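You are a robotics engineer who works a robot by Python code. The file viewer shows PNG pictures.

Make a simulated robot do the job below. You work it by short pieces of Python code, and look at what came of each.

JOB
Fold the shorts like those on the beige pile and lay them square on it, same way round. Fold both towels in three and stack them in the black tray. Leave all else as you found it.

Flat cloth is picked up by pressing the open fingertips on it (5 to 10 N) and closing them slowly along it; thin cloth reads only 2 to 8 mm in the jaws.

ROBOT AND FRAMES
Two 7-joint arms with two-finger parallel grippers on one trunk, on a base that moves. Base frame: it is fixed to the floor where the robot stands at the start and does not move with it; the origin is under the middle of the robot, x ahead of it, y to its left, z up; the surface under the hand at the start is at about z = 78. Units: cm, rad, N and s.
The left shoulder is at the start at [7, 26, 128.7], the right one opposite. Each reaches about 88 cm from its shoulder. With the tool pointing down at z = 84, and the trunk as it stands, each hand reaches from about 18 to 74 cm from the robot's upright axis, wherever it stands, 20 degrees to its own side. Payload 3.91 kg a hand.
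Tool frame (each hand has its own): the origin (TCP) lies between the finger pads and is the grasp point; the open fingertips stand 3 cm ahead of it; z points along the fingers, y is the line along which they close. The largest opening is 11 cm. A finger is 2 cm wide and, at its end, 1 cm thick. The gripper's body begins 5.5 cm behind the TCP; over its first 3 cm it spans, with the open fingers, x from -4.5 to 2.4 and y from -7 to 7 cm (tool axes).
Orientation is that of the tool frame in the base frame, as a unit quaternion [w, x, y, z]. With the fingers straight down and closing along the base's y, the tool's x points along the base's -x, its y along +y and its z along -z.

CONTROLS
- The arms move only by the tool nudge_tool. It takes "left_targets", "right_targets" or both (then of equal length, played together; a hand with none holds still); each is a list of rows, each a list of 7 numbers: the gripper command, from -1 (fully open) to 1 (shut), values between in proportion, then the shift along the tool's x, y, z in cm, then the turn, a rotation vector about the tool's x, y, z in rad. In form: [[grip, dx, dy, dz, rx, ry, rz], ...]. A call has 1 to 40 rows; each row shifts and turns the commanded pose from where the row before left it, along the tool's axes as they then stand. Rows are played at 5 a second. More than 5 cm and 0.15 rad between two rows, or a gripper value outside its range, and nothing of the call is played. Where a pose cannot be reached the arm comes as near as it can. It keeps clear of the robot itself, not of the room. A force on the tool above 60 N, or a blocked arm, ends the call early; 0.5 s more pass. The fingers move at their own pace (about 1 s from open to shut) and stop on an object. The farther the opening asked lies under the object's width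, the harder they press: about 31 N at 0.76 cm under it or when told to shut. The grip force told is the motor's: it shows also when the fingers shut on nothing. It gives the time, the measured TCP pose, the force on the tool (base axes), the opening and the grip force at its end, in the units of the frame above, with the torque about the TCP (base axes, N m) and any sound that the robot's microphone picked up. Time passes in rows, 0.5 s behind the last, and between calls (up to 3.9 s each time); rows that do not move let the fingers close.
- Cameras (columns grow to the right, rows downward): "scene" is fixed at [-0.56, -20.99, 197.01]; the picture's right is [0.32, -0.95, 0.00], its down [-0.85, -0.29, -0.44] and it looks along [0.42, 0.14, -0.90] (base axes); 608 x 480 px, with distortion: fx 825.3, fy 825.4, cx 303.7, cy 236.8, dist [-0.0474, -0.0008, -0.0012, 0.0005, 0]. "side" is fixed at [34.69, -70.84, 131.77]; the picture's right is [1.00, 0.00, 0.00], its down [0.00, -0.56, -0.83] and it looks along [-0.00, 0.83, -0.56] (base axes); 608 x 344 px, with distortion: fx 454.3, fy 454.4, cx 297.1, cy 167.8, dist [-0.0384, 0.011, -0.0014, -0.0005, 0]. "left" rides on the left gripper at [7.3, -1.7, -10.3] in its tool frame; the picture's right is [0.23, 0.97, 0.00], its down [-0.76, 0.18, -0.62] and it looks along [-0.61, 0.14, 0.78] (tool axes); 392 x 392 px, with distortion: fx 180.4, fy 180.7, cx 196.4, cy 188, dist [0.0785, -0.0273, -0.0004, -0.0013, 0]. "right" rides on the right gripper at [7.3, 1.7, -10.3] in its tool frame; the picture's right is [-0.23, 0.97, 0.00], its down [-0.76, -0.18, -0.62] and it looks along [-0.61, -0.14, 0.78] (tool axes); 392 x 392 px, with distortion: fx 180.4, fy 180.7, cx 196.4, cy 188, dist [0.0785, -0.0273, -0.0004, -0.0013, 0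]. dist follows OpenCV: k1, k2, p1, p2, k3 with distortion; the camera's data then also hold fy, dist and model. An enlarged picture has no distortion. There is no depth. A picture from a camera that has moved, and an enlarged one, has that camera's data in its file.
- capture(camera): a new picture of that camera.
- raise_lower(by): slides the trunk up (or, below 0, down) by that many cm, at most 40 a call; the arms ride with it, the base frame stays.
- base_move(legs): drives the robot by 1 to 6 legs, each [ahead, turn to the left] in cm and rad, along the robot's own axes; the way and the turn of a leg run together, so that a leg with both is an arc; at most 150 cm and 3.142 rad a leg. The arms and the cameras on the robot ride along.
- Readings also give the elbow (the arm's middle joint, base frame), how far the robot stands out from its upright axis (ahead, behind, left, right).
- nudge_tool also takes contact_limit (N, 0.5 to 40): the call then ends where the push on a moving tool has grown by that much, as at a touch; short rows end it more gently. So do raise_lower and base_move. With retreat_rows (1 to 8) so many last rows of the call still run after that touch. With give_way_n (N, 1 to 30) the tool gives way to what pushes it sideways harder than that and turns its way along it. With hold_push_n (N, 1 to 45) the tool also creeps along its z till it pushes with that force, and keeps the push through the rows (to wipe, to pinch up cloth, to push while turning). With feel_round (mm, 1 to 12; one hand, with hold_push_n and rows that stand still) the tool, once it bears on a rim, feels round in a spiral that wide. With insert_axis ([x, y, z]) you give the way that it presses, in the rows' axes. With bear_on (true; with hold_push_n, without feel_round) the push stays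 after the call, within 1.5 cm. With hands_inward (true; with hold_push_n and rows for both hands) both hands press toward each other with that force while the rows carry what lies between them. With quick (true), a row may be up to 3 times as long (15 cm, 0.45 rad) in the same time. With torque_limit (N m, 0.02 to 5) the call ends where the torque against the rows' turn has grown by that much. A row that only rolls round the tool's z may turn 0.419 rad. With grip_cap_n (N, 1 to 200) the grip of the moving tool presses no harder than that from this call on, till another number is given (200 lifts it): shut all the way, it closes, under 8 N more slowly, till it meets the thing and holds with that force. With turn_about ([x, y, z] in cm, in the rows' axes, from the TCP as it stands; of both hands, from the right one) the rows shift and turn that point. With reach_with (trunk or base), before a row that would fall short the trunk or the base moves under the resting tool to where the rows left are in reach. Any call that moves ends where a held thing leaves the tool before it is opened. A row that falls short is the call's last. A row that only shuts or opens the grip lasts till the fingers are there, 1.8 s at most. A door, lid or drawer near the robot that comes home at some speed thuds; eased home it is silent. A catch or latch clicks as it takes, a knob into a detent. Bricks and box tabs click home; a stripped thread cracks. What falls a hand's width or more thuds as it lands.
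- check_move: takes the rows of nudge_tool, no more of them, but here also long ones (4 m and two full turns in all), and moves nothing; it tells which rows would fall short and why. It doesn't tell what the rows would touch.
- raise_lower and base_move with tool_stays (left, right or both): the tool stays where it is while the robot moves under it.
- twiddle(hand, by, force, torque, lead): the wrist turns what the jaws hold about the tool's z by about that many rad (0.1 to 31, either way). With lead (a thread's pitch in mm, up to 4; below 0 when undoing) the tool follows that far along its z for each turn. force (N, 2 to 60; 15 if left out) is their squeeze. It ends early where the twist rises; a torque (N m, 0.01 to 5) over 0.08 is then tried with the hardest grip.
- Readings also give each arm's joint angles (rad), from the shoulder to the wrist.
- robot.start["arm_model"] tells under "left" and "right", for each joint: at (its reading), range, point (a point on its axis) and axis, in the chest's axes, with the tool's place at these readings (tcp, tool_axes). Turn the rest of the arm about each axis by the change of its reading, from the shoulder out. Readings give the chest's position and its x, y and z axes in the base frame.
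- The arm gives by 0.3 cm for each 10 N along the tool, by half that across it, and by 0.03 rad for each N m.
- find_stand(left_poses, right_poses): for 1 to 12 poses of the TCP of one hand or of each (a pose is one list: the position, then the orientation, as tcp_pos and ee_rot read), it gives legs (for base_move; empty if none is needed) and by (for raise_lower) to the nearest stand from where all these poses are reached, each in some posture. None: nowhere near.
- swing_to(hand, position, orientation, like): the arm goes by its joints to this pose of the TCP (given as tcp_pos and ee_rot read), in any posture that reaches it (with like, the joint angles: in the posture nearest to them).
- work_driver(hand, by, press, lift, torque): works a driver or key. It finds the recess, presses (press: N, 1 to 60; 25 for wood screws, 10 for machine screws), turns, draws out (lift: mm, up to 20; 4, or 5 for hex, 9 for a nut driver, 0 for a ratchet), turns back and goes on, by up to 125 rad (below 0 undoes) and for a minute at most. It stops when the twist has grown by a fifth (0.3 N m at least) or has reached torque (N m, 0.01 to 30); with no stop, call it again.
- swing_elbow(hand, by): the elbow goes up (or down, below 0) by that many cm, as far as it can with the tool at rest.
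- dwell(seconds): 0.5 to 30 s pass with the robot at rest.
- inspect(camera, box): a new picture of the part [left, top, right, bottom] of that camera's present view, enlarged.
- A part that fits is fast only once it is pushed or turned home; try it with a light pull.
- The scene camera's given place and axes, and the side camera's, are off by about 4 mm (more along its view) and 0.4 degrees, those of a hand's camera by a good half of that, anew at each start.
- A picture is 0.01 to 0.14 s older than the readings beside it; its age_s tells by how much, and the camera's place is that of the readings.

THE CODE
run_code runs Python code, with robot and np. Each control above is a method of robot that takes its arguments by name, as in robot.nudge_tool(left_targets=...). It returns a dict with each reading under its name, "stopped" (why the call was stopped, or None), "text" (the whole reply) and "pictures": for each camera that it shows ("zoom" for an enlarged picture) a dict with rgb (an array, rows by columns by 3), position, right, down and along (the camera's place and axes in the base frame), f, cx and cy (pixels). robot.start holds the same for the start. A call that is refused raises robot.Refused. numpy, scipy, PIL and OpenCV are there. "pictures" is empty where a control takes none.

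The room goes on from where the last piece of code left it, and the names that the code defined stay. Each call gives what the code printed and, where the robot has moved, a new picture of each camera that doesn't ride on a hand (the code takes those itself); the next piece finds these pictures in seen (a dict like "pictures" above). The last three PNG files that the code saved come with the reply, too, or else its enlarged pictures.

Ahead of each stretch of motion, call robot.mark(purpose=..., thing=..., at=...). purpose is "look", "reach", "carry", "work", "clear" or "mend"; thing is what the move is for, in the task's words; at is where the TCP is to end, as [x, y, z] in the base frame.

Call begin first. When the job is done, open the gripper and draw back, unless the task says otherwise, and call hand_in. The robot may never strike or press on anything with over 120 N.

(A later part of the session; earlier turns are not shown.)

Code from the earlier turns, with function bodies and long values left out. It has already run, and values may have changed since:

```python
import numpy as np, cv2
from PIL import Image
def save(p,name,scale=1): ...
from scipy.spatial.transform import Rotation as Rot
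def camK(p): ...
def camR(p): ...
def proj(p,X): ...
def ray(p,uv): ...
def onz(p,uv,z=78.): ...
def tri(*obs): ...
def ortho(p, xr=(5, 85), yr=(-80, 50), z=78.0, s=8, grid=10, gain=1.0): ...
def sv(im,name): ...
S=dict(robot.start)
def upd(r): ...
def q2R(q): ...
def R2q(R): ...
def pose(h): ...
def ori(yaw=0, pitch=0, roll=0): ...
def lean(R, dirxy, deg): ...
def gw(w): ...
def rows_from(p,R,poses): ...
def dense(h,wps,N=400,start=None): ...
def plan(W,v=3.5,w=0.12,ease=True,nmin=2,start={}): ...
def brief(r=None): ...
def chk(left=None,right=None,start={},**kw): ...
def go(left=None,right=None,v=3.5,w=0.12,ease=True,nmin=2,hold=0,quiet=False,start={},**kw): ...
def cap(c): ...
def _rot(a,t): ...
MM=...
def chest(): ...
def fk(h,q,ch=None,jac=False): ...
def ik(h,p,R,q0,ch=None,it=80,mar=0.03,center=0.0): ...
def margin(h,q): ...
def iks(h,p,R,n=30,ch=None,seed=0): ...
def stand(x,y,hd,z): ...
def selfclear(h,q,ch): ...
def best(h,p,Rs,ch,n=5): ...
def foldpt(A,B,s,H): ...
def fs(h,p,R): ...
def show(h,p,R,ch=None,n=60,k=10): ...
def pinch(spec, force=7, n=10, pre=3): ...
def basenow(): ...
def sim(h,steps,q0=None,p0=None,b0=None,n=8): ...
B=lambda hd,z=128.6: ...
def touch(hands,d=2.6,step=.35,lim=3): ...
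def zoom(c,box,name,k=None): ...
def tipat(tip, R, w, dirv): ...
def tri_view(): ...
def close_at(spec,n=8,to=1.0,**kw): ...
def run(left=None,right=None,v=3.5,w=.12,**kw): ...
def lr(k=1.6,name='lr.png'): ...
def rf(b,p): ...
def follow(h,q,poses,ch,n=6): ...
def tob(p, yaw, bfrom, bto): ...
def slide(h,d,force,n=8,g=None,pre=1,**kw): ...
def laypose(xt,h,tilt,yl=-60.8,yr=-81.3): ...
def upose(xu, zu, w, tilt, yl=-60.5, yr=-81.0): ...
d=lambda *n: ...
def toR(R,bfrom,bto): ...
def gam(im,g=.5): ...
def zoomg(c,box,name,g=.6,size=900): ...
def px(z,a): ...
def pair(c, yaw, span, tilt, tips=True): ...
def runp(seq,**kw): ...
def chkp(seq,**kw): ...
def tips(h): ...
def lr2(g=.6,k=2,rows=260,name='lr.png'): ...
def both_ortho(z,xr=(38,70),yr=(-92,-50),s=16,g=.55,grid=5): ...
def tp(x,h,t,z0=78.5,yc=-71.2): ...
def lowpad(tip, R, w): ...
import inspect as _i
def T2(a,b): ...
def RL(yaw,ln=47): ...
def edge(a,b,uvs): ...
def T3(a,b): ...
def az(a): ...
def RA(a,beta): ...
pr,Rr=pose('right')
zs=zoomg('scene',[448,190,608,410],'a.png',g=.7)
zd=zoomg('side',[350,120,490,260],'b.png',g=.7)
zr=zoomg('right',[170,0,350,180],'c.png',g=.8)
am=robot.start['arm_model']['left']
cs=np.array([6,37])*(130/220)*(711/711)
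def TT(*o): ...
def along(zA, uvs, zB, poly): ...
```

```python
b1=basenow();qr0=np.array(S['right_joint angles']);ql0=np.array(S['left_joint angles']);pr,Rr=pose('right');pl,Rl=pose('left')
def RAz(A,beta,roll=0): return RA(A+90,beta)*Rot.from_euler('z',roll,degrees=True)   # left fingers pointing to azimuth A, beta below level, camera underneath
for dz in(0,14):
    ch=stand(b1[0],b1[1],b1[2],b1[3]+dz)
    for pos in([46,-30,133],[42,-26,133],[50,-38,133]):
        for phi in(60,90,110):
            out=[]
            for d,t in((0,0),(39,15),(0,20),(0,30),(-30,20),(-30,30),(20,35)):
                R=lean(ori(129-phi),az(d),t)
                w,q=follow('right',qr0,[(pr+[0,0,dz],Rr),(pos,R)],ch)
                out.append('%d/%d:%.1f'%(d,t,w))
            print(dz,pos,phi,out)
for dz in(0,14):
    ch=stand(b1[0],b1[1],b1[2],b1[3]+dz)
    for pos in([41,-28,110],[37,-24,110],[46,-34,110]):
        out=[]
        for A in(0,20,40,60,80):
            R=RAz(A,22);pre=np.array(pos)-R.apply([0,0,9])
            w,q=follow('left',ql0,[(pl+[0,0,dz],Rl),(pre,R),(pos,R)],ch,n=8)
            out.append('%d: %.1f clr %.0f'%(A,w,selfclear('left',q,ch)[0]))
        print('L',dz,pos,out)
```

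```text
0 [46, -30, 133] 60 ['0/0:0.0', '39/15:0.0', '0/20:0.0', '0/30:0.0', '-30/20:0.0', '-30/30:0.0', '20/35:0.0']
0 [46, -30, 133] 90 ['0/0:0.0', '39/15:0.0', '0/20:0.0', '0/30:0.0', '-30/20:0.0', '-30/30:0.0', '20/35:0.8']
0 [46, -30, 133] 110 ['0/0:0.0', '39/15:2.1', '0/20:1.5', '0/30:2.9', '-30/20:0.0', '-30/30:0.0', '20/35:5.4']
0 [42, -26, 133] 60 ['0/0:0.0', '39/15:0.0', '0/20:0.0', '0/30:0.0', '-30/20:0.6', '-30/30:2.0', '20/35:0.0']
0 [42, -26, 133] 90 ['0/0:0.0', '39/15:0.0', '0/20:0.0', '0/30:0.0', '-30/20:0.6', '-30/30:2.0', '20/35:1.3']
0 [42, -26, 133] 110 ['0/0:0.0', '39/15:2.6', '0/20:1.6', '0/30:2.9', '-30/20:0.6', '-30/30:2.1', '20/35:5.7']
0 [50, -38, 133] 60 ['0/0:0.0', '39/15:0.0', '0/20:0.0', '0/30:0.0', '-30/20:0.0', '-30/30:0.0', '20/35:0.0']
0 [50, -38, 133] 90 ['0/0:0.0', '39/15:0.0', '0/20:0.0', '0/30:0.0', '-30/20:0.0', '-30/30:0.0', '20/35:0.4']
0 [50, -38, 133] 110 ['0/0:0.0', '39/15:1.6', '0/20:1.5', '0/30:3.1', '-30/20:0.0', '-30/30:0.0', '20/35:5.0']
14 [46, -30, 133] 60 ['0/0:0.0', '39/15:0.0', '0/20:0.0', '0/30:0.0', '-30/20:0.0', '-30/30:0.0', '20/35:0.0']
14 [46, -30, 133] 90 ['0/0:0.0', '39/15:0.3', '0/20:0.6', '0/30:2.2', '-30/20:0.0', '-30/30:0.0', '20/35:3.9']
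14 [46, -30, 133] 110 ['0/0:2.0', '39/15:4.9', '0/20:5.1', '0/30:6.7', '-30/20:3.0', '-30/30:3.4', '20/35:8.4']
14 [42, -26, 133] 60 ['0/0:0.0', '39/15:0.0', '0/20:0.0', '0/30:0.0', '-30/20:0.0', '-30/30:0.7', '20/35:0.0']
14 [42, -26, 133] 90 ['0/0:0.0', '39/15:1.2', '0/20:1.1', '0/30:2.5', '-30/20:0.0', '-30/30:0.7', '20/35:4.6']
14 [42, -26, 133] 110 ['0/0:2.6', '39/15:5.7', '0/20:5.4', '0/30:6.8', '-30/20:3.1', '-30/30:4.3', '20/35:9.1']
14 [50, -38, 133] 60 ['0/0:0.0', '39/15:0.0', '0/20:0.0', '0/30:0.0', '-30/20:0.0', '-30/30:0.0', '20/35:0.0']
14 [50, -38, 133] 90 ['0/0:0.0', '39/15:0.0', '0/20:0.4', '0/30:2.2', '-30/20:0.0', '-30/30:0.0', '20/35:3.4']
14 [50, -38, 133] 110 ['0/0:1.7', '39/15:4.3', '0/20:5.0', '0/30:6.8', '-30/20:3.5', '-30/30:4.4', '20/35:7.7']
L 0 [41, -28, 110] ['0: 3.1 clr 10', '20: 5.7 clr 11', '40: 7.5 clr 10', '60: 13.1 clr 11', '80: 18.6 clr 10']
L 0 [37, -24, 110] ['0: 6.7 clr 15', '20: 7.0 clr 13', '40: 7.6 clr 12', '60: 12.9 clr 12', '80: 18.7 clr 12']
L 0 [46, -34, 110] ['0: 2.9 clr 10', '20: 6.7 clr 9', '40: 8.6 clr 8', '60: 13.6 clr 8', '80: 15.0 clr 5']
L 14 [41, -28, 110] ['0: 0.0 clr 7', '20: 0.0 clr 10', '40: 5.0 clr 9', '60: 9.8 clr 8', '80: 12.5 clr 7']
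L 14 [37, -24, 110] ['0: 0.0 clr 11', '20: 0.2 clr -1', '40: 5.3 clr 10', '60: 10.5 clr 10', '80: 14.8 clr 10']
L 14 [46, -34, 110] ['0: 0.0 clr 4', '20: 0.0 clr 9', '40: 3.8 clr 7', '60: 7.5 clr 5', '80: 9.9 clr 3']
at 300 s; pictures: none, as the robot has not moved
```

```python
ch=stand(*b1)
for pos in([46,-30,110],[49,-31,110],[49,-28,108],[52,-30,108],[47,-27,104]):
    out=[]
    for A in(-20,0,15,30,45):
        R=RAz(A,18);pre=np.array(pos)-R.apply([0,0,4.5])
        w,q=follow('left',ql0,[(pl,Rl),(np.array(pos)+[-7,9,0],RAz(A-25,25)),(pre,R),(pos,R)],ch,n=8)
        out.append('%d: %.1f clr %.0f'%(A,w,selfclear('left',q,ch)[0]))
    print('L',pos,out,q)
for pos in([52,-32,133],[54,-32,133],[55,-30,133]):
    for d,t in((0,0),(-30,15),(-10,15)):
        R=lean(ori(19),az(d),t);print(pos,d,t,end=' ')
        chk(right=[(pos,R,1)],v=3,w=.12)
q=sim('right',[([54,-32,133],lean(ori(19),az(-20),12),b1)])
```

```text
L [46, -30, 110] ['-20: 0.0 clr 13', '0: 0.0 clr 12', '15: 1.7 clr 9', '30: 3.6 clr 10', '45: 5.6 clr 9'] [ 1.28  0.02 -1.71  1.86  0.15 -1.98  1.65]
L [49, -31, 110] ['-20: 0.0 clr 13', '0: 0.0 clr 12', '15: 1.9 clr 9', '30: 3.9 clr 9', '45: 5.7 clr 8'] [ 1.28 -0.08 -1.69  1.71  0.16 -1.98  1.61]
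L [49, -28, 108] ['-20: 0.0 clr 13', '0: 0.0 clr 12', '15: 0.0 clr 11', '30: 0.0 clr 8', '45: 3.2 clr 9'] [ 1.23 -0.03 -1.65  1.72 -0.   -1.98  1.73]
L [52, -30, 108] ['-20: 0.0 clr 12', '0: 0.0 clr 11', '15: 0.0 clr 10', '30: 0.0 clr 8', '45: 3.8 clr 8'] [ 1.22 -0.12 -1.63  1.57 -0.01 -1.92  1.71]
L [47, -27, 104] ['-20: 0.0 clr 13', '0: 0.0 clr 11', '15: 0.0 clr 1', '30: 0.0 clr 10', '45: 2.9 clr 9'] [ 1.2   0.01 -1.75  1.75 -0.01 -1.98  1.83]
[52, -32, 133] 0 0 19 rows: every row is in reach
[52, -32, 133] -30 15 18 rows: every row is in reach
[52, -32, 133] -10 15 18 rows: every row is in reach
[54, -32, 133] 0 0 19 rows: every row is in reach
[54, -32, 133] -30 15 18 rows: every row is in reach
[54, -32, 133] -10 15 18 rows: every row is in reach
[55, -30, 133] 0 0 19 rows: right hand would fall short: row 18 (row 18: joint 3 at its end (1 is at the shoulder); short by 0.3 cm and 0.035 rad; the last pose is in reach with the trunk moved by 5.0 cm; with reach_with the robot looks for a place from which the rows are in reach)
[55, -30, 133] -30 15 18 rows: every row is in reach
[55, -30, 133] -10 15 18 rows: every row is in reach
r [ 54. -32. 133.] [ -1.93 -52.75  30.76 128.22] err 0.0 m 0.03 clr 4.2 [ 2.41 -0.14 -2.34  1.05 -1.43  0.93  2.67] elb [ 35.89 -51.68 154.34]
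at 301 s; pictures: scene, side
```

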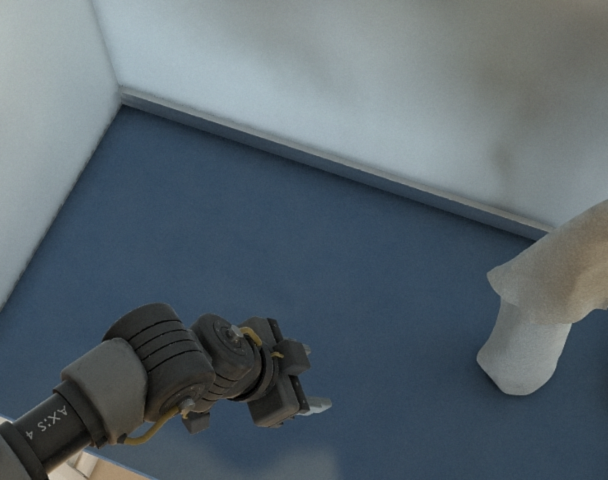

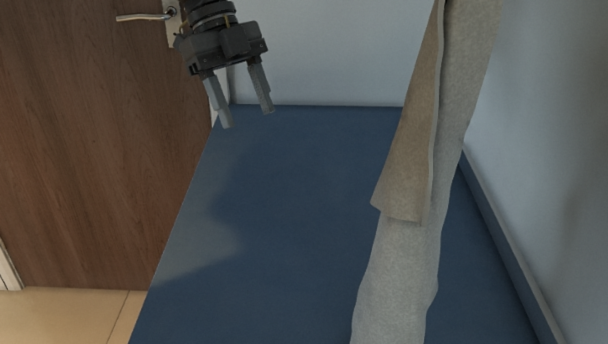

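```python
robot.mark(purpose='reach',thing='grey towel',at=[37,-23,107])
run(right=[([53,-31,132.5],lean(ori(19),az(-20),13),1)],left=[([37,-23,107],RAz(-10,22),gw(6))],v=2.5,w=.09,hold=8,grip_cap_n=200)
zs=zoomg('scene',[408,150,608,370],'a.png',g=.7)
zd=zoomg('side',[330,0,608,280],'b.png',g=.7)
lr2(g=.75,k=1.6,rows=392,name='c.png')
```

```text
24 rows: every row is in reach
left [37.0, -22.96, 106.98] z [ 0.91 -0.16 -0.37] y [ 0.18  0.98 -0.  ] F [0.1, 0.6, 0.7] w 5.88 gf 0.0 elb [3.6, 6.7, 116.6] q [1.197, 0.709, -1.656, 2.339, -0.019, -0.972, 1.363]
right [52.97, -31.01, 132.52] z [ 0.22 -0.07 -0.97] y [-0.31  0.94 -0.14] F [0.2, -0.4, -0.5] w 0.37 gf 2.9 elb [34.9, -51.5, 154.8] q [2.433, -0.161, -2.346, 1.105, -1.356, 0.932, 2.77]
t 307.6 chest [-2.3, -52.96, 128.08] base [-2.54, -52.95, 0.539]
  > left joints allow a turn about the tool's z of: [4.363, -1.571]
  > right joints allow a turn about the tool's z of: [0.175, -5.934]
at 309 s; pictures: scene, side, a.png, b.png, c.png
```

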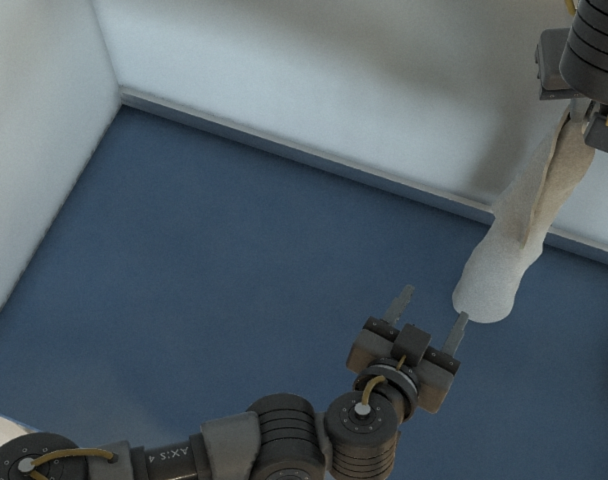

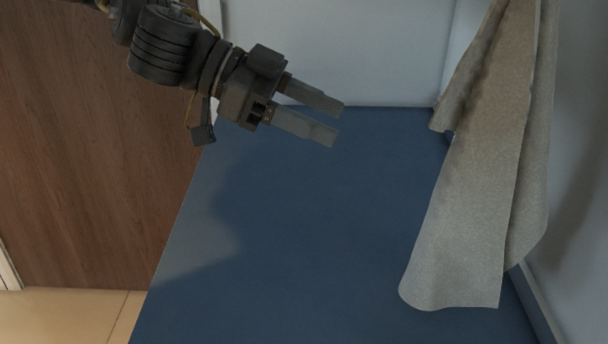

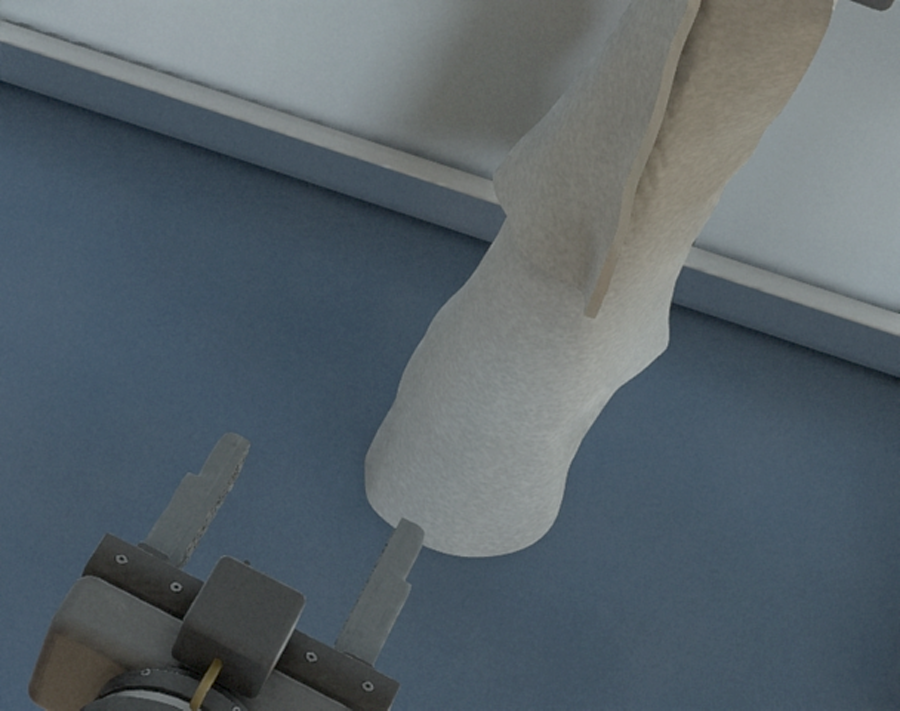

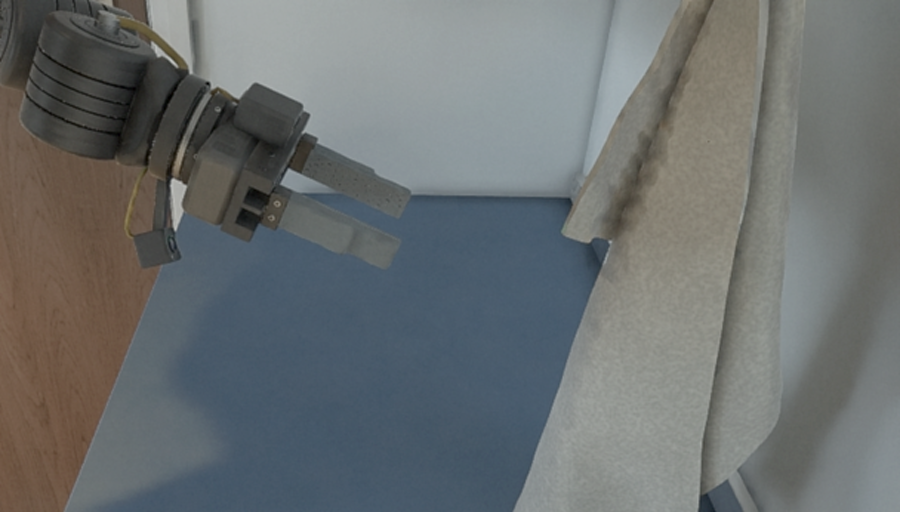

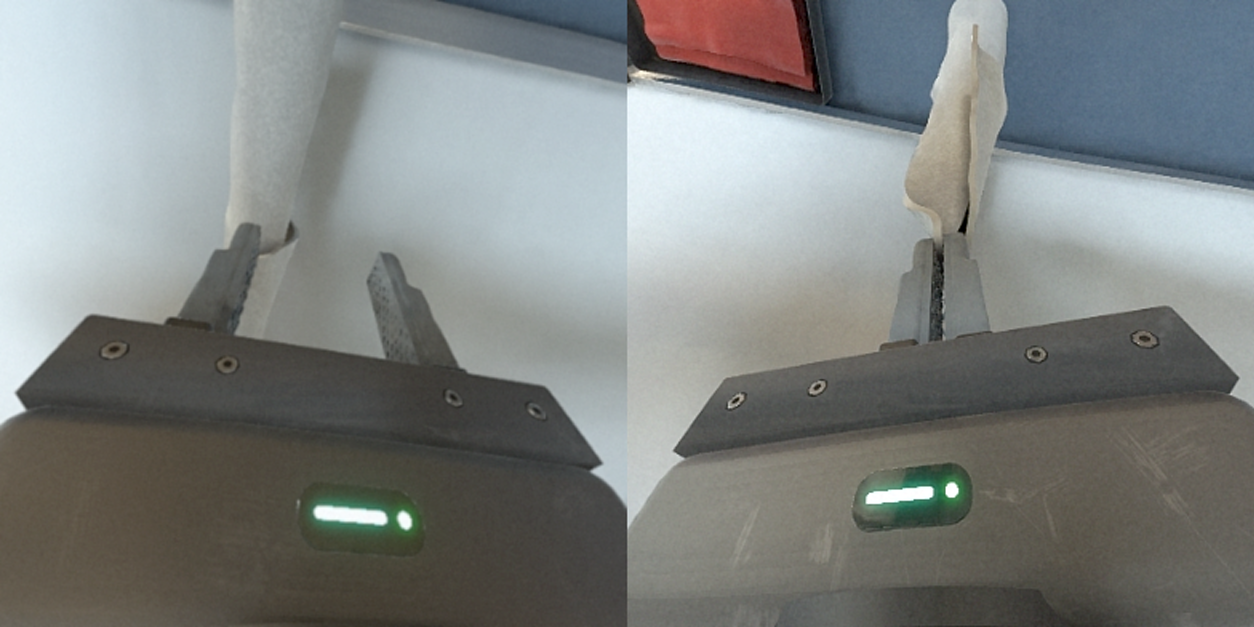

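```python
r=upd(robot.dwell(seconds=3));print(S['right_grasp_force'],S['right_grip_width'],S['right_wrist_force'])
zs=zoomg('scene',[470,150,600,280],'a.png',g=.7)
zd=zoomg('side',[400,40,520,160],'b.png',g=.7)
zr=zoomg('right',[140,0,280,160],'r.png',g=.8);zl=zoomg('left',[110,80,250,220],'l.png',g=.9)
a=np.array(Image.open('r.png'));b=np.array(Image.open('l.png'));print(a.shape,b.shape)
sv(np.hstack([a[:, :790],b[:,:790]]),'c.png')
```

```text
3.7 0.37 [0.0, -0.2, -0.5]
(900, 900, 3) (900, 900, 3)
at 312 s; pictures: scene, side, r.png, l.png, c.png
```

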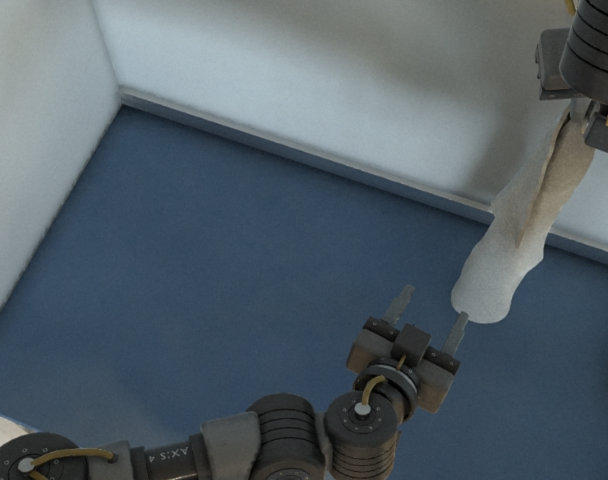

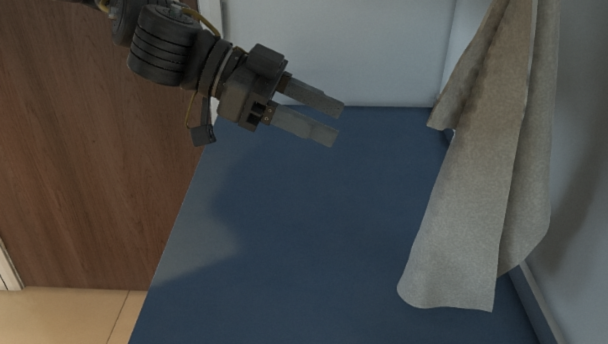

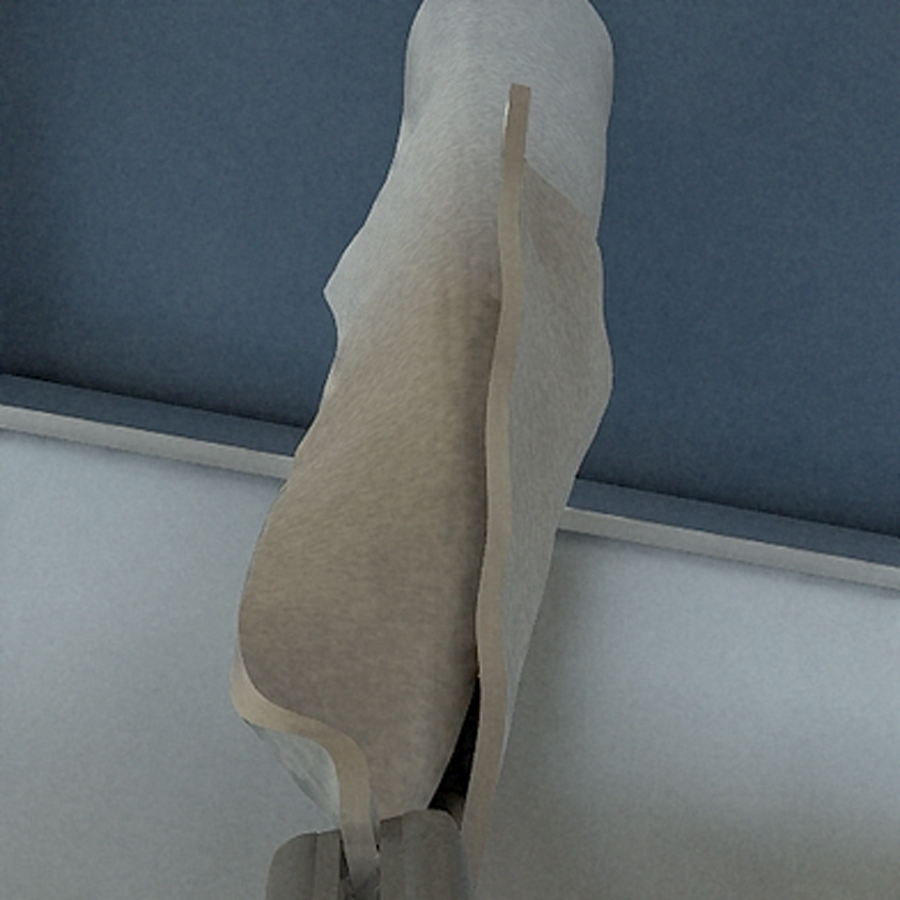

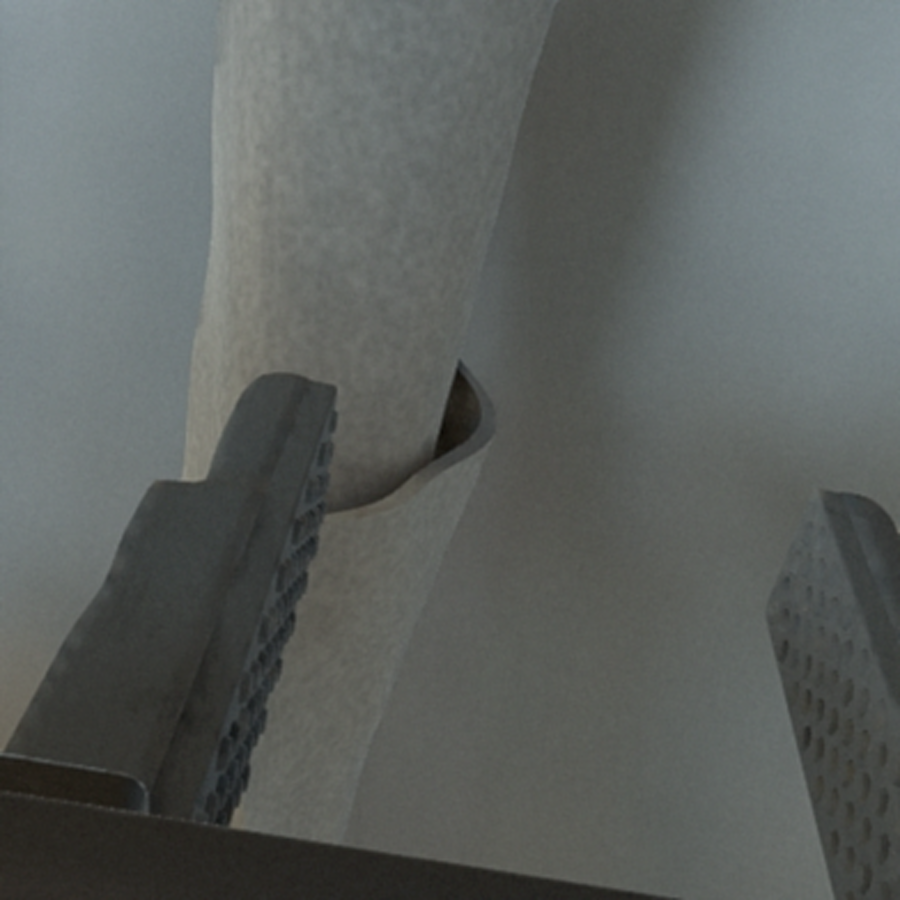

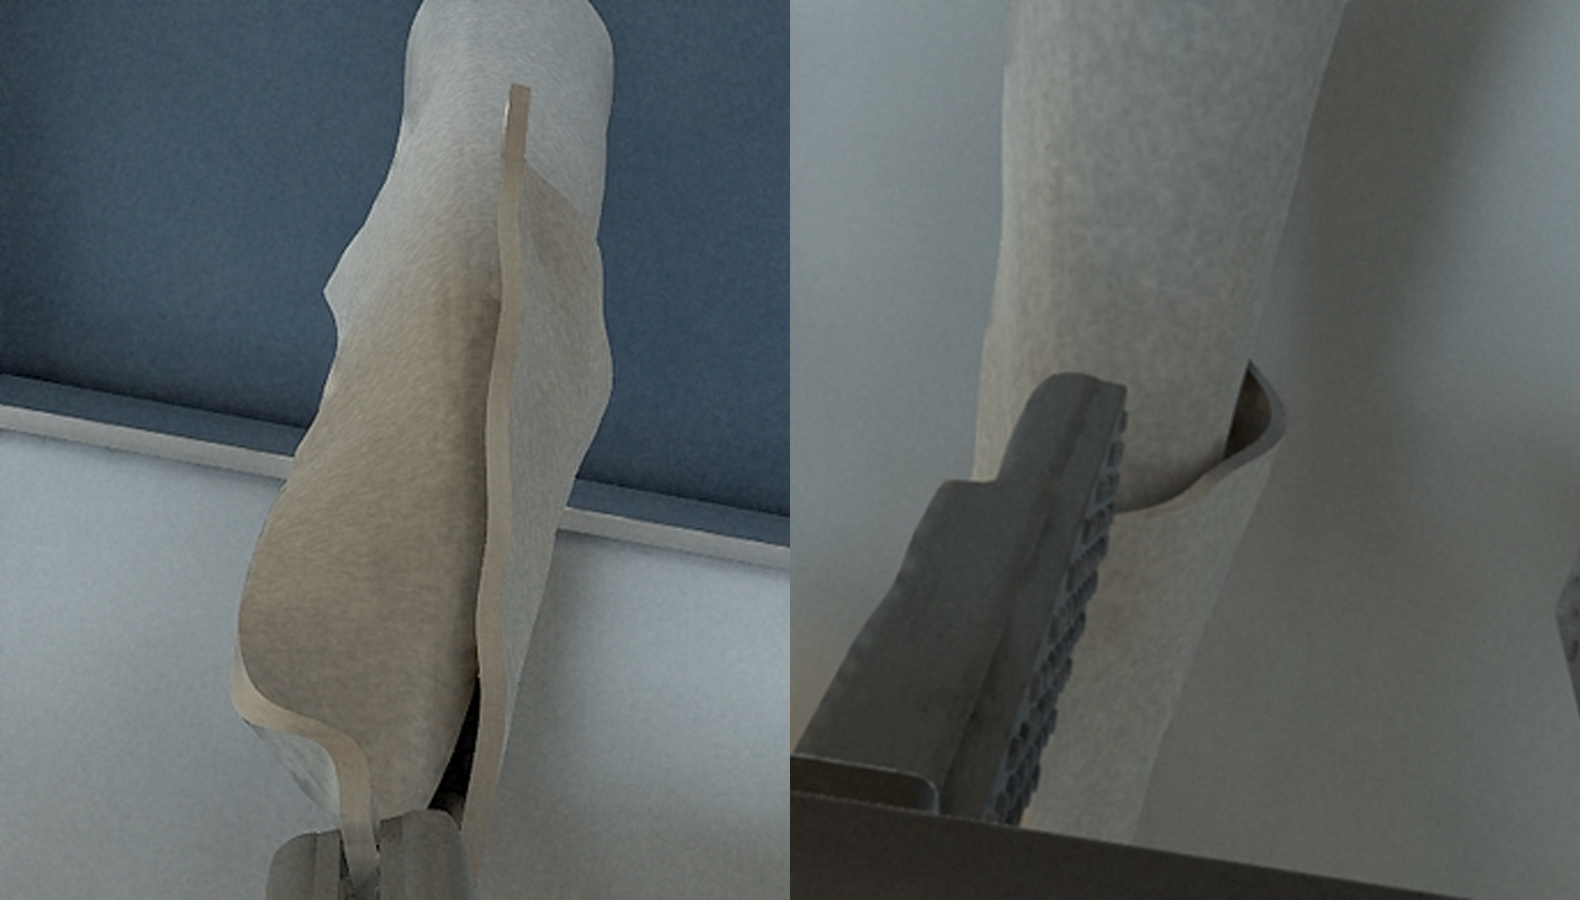

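View a.png

```text
The path a.png is not an absolute path, it should start with `/`. Maybe you meant /a.png?
```

```python
zs=zoomg('scene',[470,150,600,280],'a.png',g=.7)
zd=zoomg('side',[400,40,520,160],'b.png',g=.7)
zr=zoomg('right',[140,0,280,160],'r.png',g=.8)
```

```text
at 312 s; pictures: a.png, b.png, r.png
```

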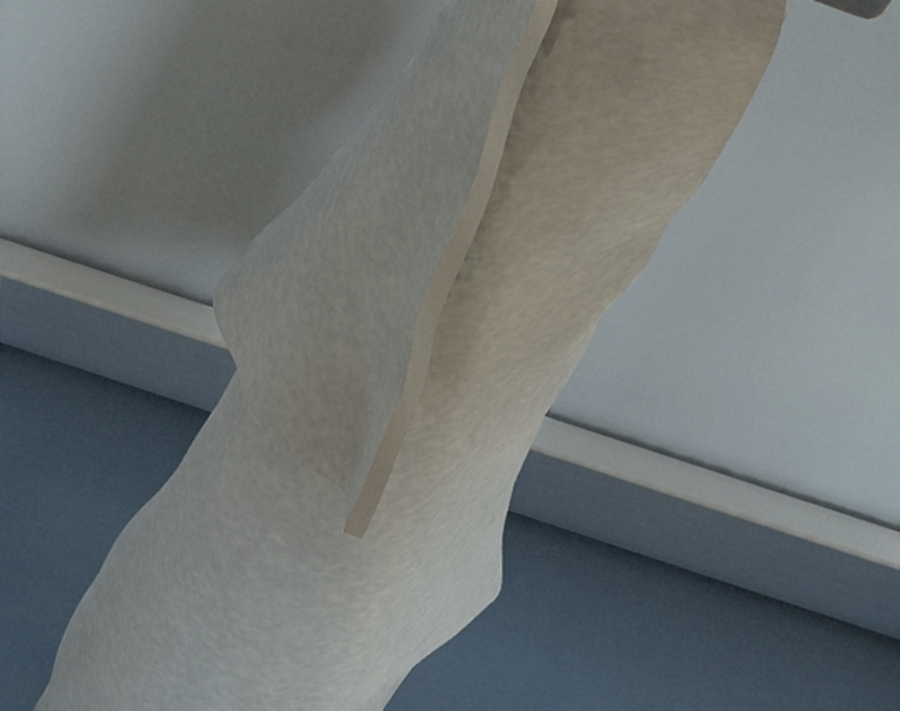

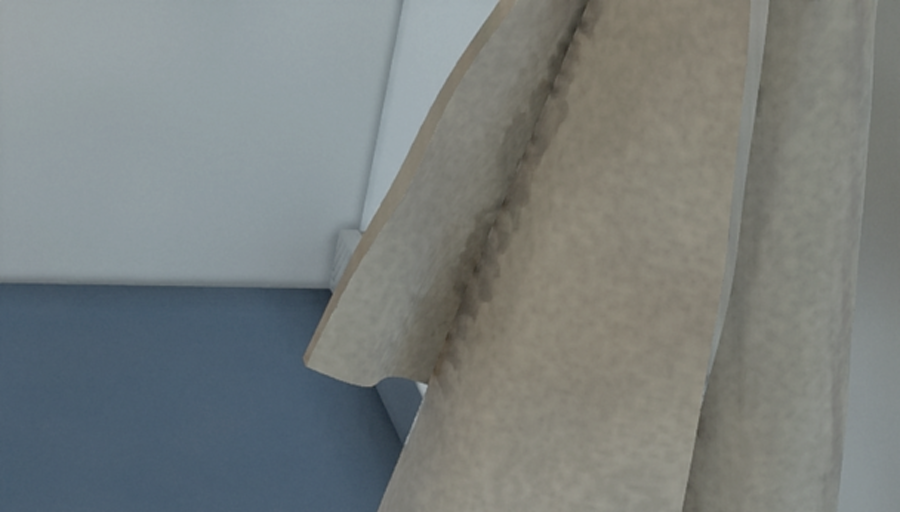

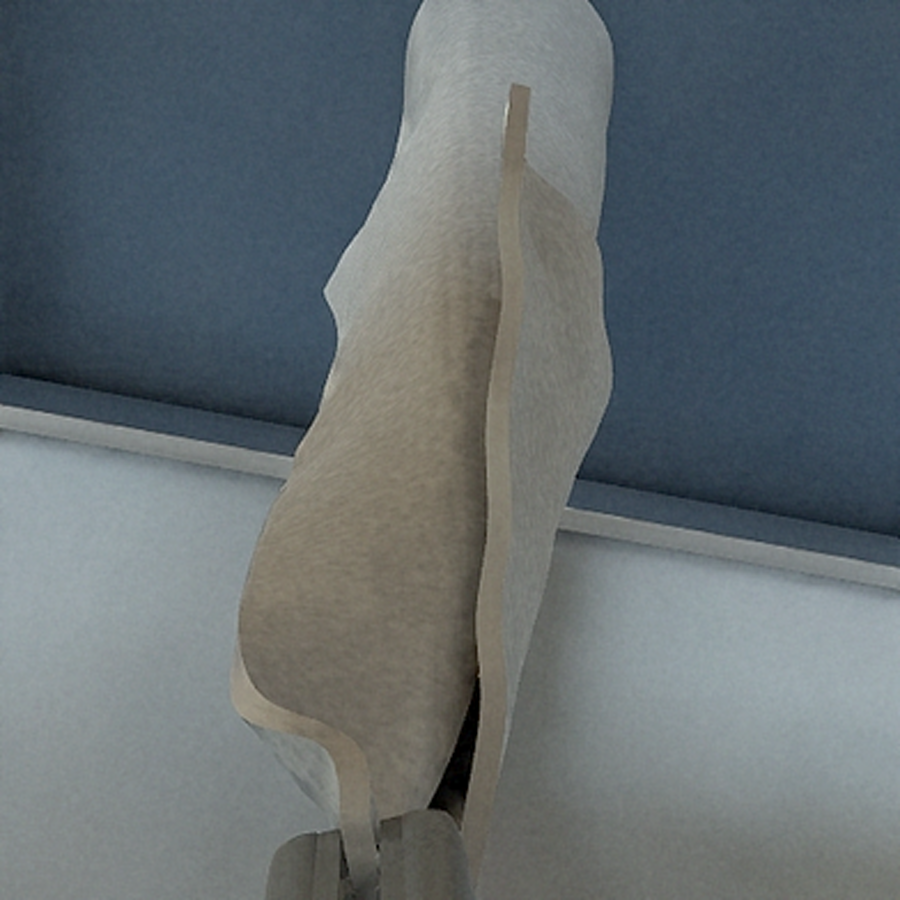

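```python
cs=np.array([6,37])
pr,Rr=pose('right')
print('G2',TT((zs,(354,535)),(zd,(306,363)),(zr,(520,86))),TT((zd,(306,363)),(zr,(520,86))))
print('short');along(zd,[(340,290),(385,210),(440,110),(500,10)],zr,[(520,86),(514,160),(510,250),(507,330),(497,420),(498,540),(490,620),(492,720)])
print('short s');along(zd,[(340,290),(385,210),(440,110)],zs,[(354,535),(390,450),(420,360),(440,290),(480,200),(510,90),(545,0)])
zl=zoomg('left',[110,80,250,220],'l.png',g=.9)
print('e2');along(zd,[(335,375),(372,386),(395,377),(428,383)],zl,[(230,520),(280,516),(325,511),(380,503),(420,475),(470,450),(490,420),(480,385),(460,362)])
print('e2r');along(zl,[(330,511),(380,503),(420,475),(470,450),(490,420)],zr,[(520,86),(503,120),(525,165),(560,195),(597,240),(603,300),(612,380)])
for z in(108,106):
  for uv in[(428,385),(450,335),(400,460)]: print('body ray',uv,onz(zd,[px(zd,uv)],z))
g=TT((zs,(354,535)),(zd,(306,363)),(zr,(520,86)))[0];print(proj(zl,g[None])*zl['k'])
```

```text
G2 (array([ 47.85, -30.61, 109.84]), [0.17, 0.18, 0.26]) (array([ 47.91, -30.45, 109.75]), [0.19, 0.19])
short
(340, 290) [518. 111.] (array([ 48.19, -30.5 , 111.71]), [0.0, 0.0])
(385, 210) [513. 179.] (array([ 48.89, -30.44, 113.69]), [0.0, 0.0])
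(440, 110) [510. 263.] (array([ 49.69, -30.32, 116.03]), [0.01, 0.01])
(500, 10) [504. 360.] (array([ 50.59, -30.22, 118.24]), [0.01, 0.01])
short s
(340, 290) [376. 482.] (array([ 48.09, -30.73, 111.82]), [0.01, 0.01])
(385, 210) [404. 409.] (array([ 48.81, -30.67, 113.8 ]), [0.01, 0.01])
(440, 110) [431. 322.] (array([ 49.62, -30.51, 116.1 ]), [0.01, 0.01])
e2
(335, 375) [364. 505.] (array([ 49.29, -28.04, 108.09]), [0.0, 0.0])
(372, 386) [286. 515.] (array([ 49.65, -29.77, 108.74]), [0.0, 0.0])
(395, 377) [339. 509.] (array([ 50.51, -28.86, 108.49]), [0.0, 0.0])
(428, 383) [299. 514.] (array([ 50.97, -29.86, 108.88]), [0.0, 0.0])
e2r
(330, 511) [566. 202.] (array([ 50.21, -28.97, 108.52]), [0.0, 0.0])
(380, 503) [595. 238.] (array([ 50.88, -28.06, 108.2 ]), [0.01, 0.01])
(420, 475) [603. 298.] (array([ 52.23, -27.51, 107.56]), [0.0, 0.0])
(470, 450) [611. 373.] (array([ 54.1 , -26.75, 106.91]), [0.01, 0.01])
(490, 420) [612. 380.] (array([ 54.52, -26.52, 106.11]), [0.07, 0.07])
body ray (428, 385) [[ 51.56 -28.39 108.  ]]
body ray (450, 335) [[ 52.92 -25.69 108.  ]]
body ray (400, 460) [[ 49.86 -32.02 108.  ]]
body ray (428, 385) [[ 52.98 -24.82 106.  ]]
body ray (450, 335) [[ 54.46 -21.89 106.  ]]
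body ray (400, 460) [[ 51.13 -28.75 106.  ]]
[[210.56 569.08]]
at 312 s; pictures: l.png
```

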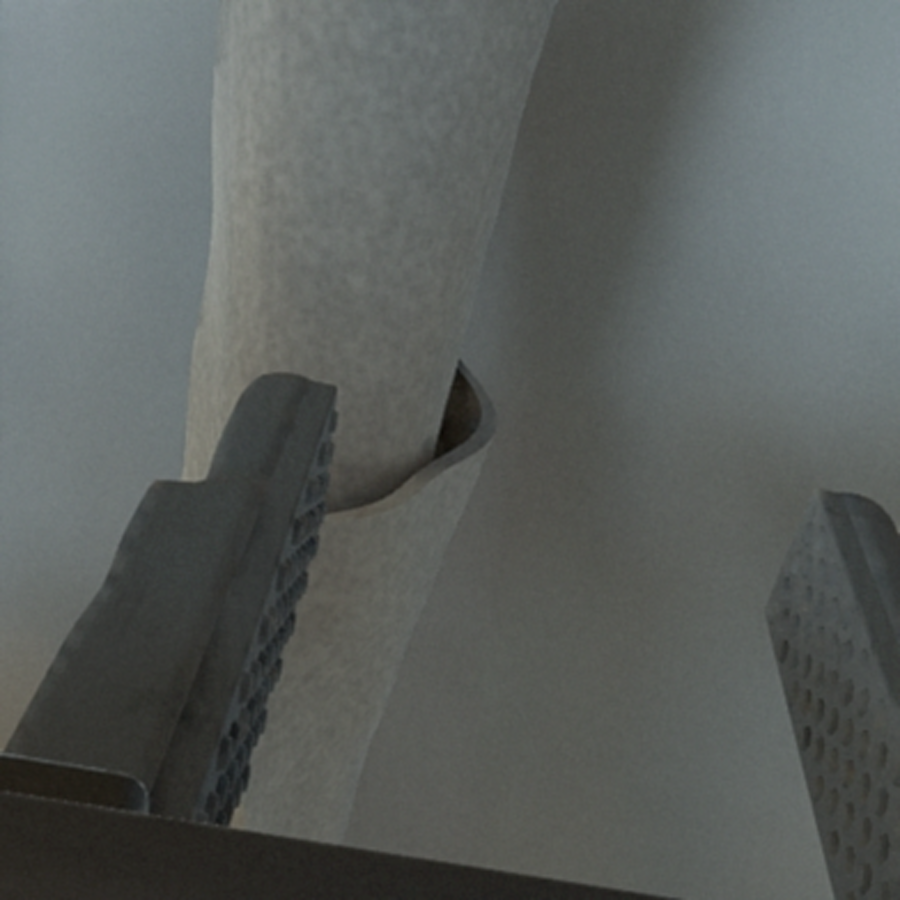

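```python
RG2=RAz(8,18);dz_=RG2.apply([0,0,1]);lf=az(98)
P0=np.array([48.25,-30.5,111.35]);fin=P0+dz_*(2.1-3)+lf*.85;pre=fin-dz_*4.2
print(fin,pre)
robot.mark(purpose='reach',thing='grey towel',at=[float(v) for v in pre])
run(left=[([40,-28,111],RAz(2,19),gw(4.4)),(pre,RG2,gw(3.7))],v=2.2,w=.1)
zl=zoomg('left',[120,90,270,240],'l.png',g=.9);zs=zoomg('scene',[460,190,590,320],'a.png',g=.7);zd=zoomg('side',[370,60,490,180],'b.png',g=.7)
print(proj(zl,np.array([[47.9,-30.55,109.8],P0]))*zl['k'])
```

```text
[ 47.28 -29.78 111.63] [ 43.33 -30.33 112.93]
8 rows: every row is in reach
left [43.38, -30.31, 112.93] z [ 0.94  0.14 -0.31] y [-0.15  0.99 -0.  ] F [0.9, 0.2, 0.5] w 3.7 gf 0.0 elb [15.0, -8.7, 105.8] q [0.899, 0.155, -1.042, 2.21, -0.757, -1.597, 1.632]
right [53.0, -31.03, 132.52] z [ 0.22 -0.07 -0.97] y [-0.31  0.94 -0.14] F [0.3, -0.2, -0.6] w 0.37 gf 3.5 elb [34.9, -51.5, 154.8] q [2.431, -0.161, -2.346, 1.107, -1.356, 0.93, 2.77]
t 314.2 chest [-2.29, -52.98, 128.12] base [-2.54, -52.95, 0.539]
  > left joints allow a turn about the tool's z of: [4.712, -1.396]
[[428.4  216.02]
 [405.65 321.16]]
at 315 s; pictures: scene, side, l.png, a.png, b.png
```

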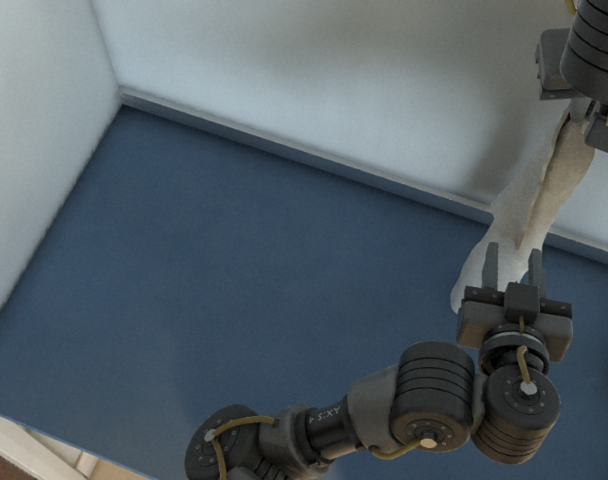

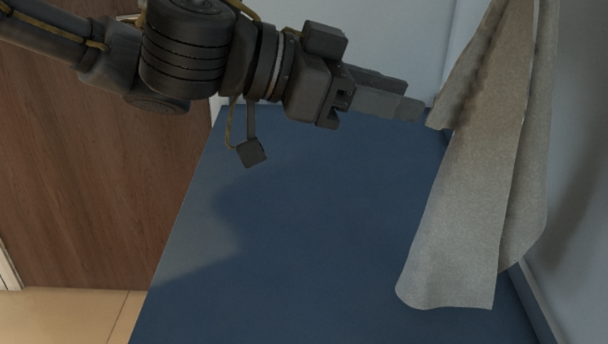

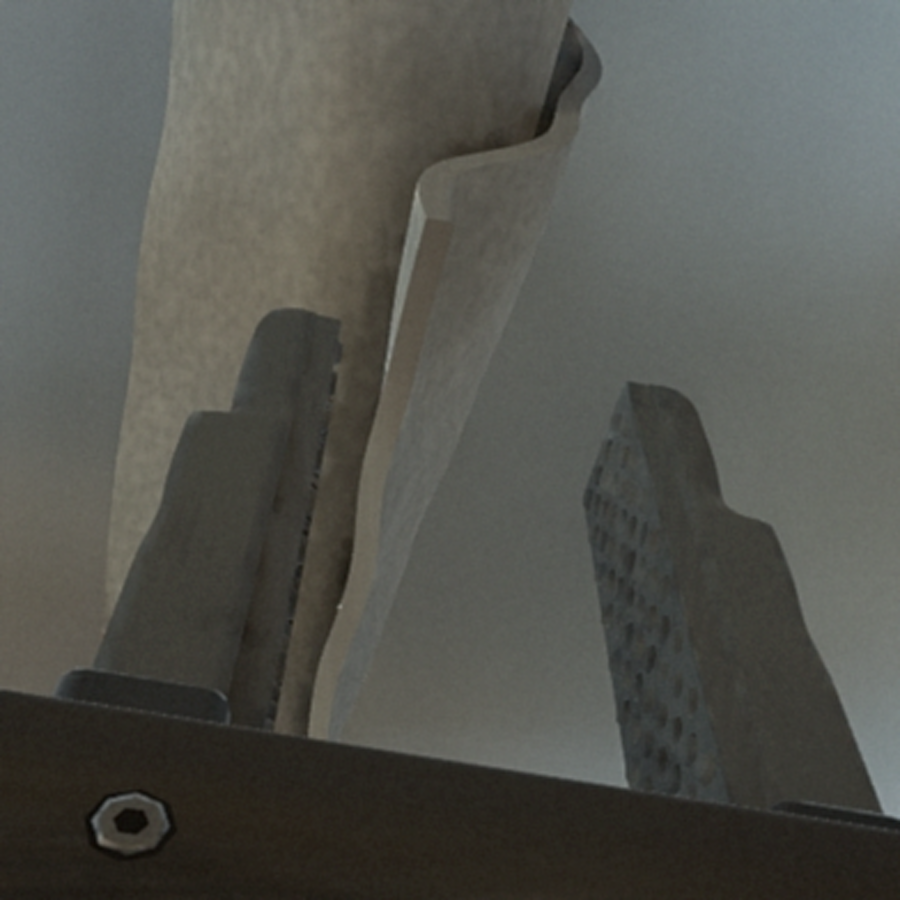

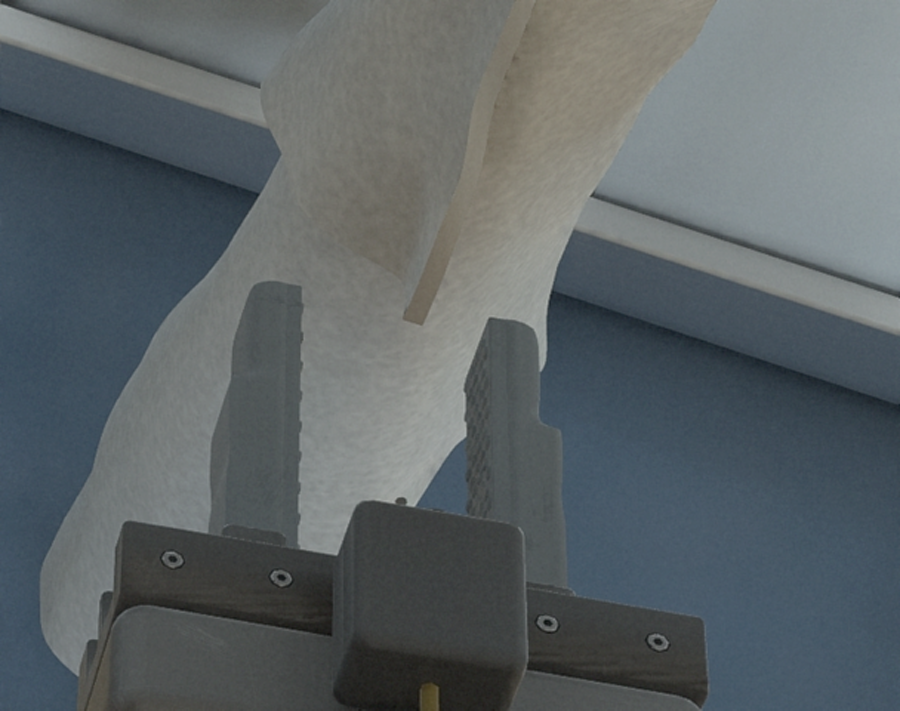

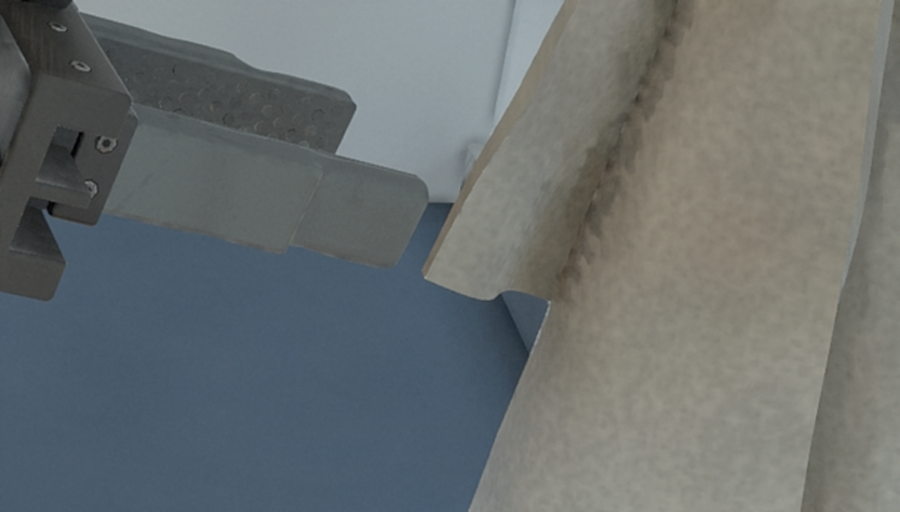

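```python
fin2=fin+dz_*.2-lf*.15
robot.mark(purpose='reach',thing='grey towel',at=[float(v) for v in fin2])
run(left=[(fin2,RG2,gw(3.7))],v=1.2,quiet=True)
sh=-lf*.45+dz_*.15
close_at({'left':tuple(sh)},n=6)
zl=zoomg('left',[120,70,290,240],'l.png',g=.9);zs=zoomg('scene',[460,170,590,300],'a.png',g=.7);zd=zoomg('side',[390,60,510,180],'b.png',g=.7)
```

```text
6 rows: every row is in reach
left [47.67, -30.31, 111.53] z [ 0.94  0.13 -0.31] y [-0.14  0.99 -0.  ] F [0.4, 0.6, 0.6] w 0.3 gf 31.4 elb [18.8, -5.7, 114.8] q [1.19, 0.182, -1.34, 2.042, -0.778, -1.45, 2.007]
right [52.98, -31.02, 132.52] z [ 0.22 -0.07 -0.97] y [-0.31  0.94 -0.14] F [0.3, -0.1, -0.8] w 0.37 gf 3.8 elb [34.9, -51.5, 154.8] q [2.431, -0.161, -2.344, 1.107, -1.356, 0.93, 2.77]
t 319.8 chest [-2.29, -52.98, 128.12] base [-2.54, -52.95, 0.539]
  > left joints allow a turn about the tool's z of: [5.76, -2.793]
at 322 s; pictures: scene, side, l.png, a.png, b.png
```

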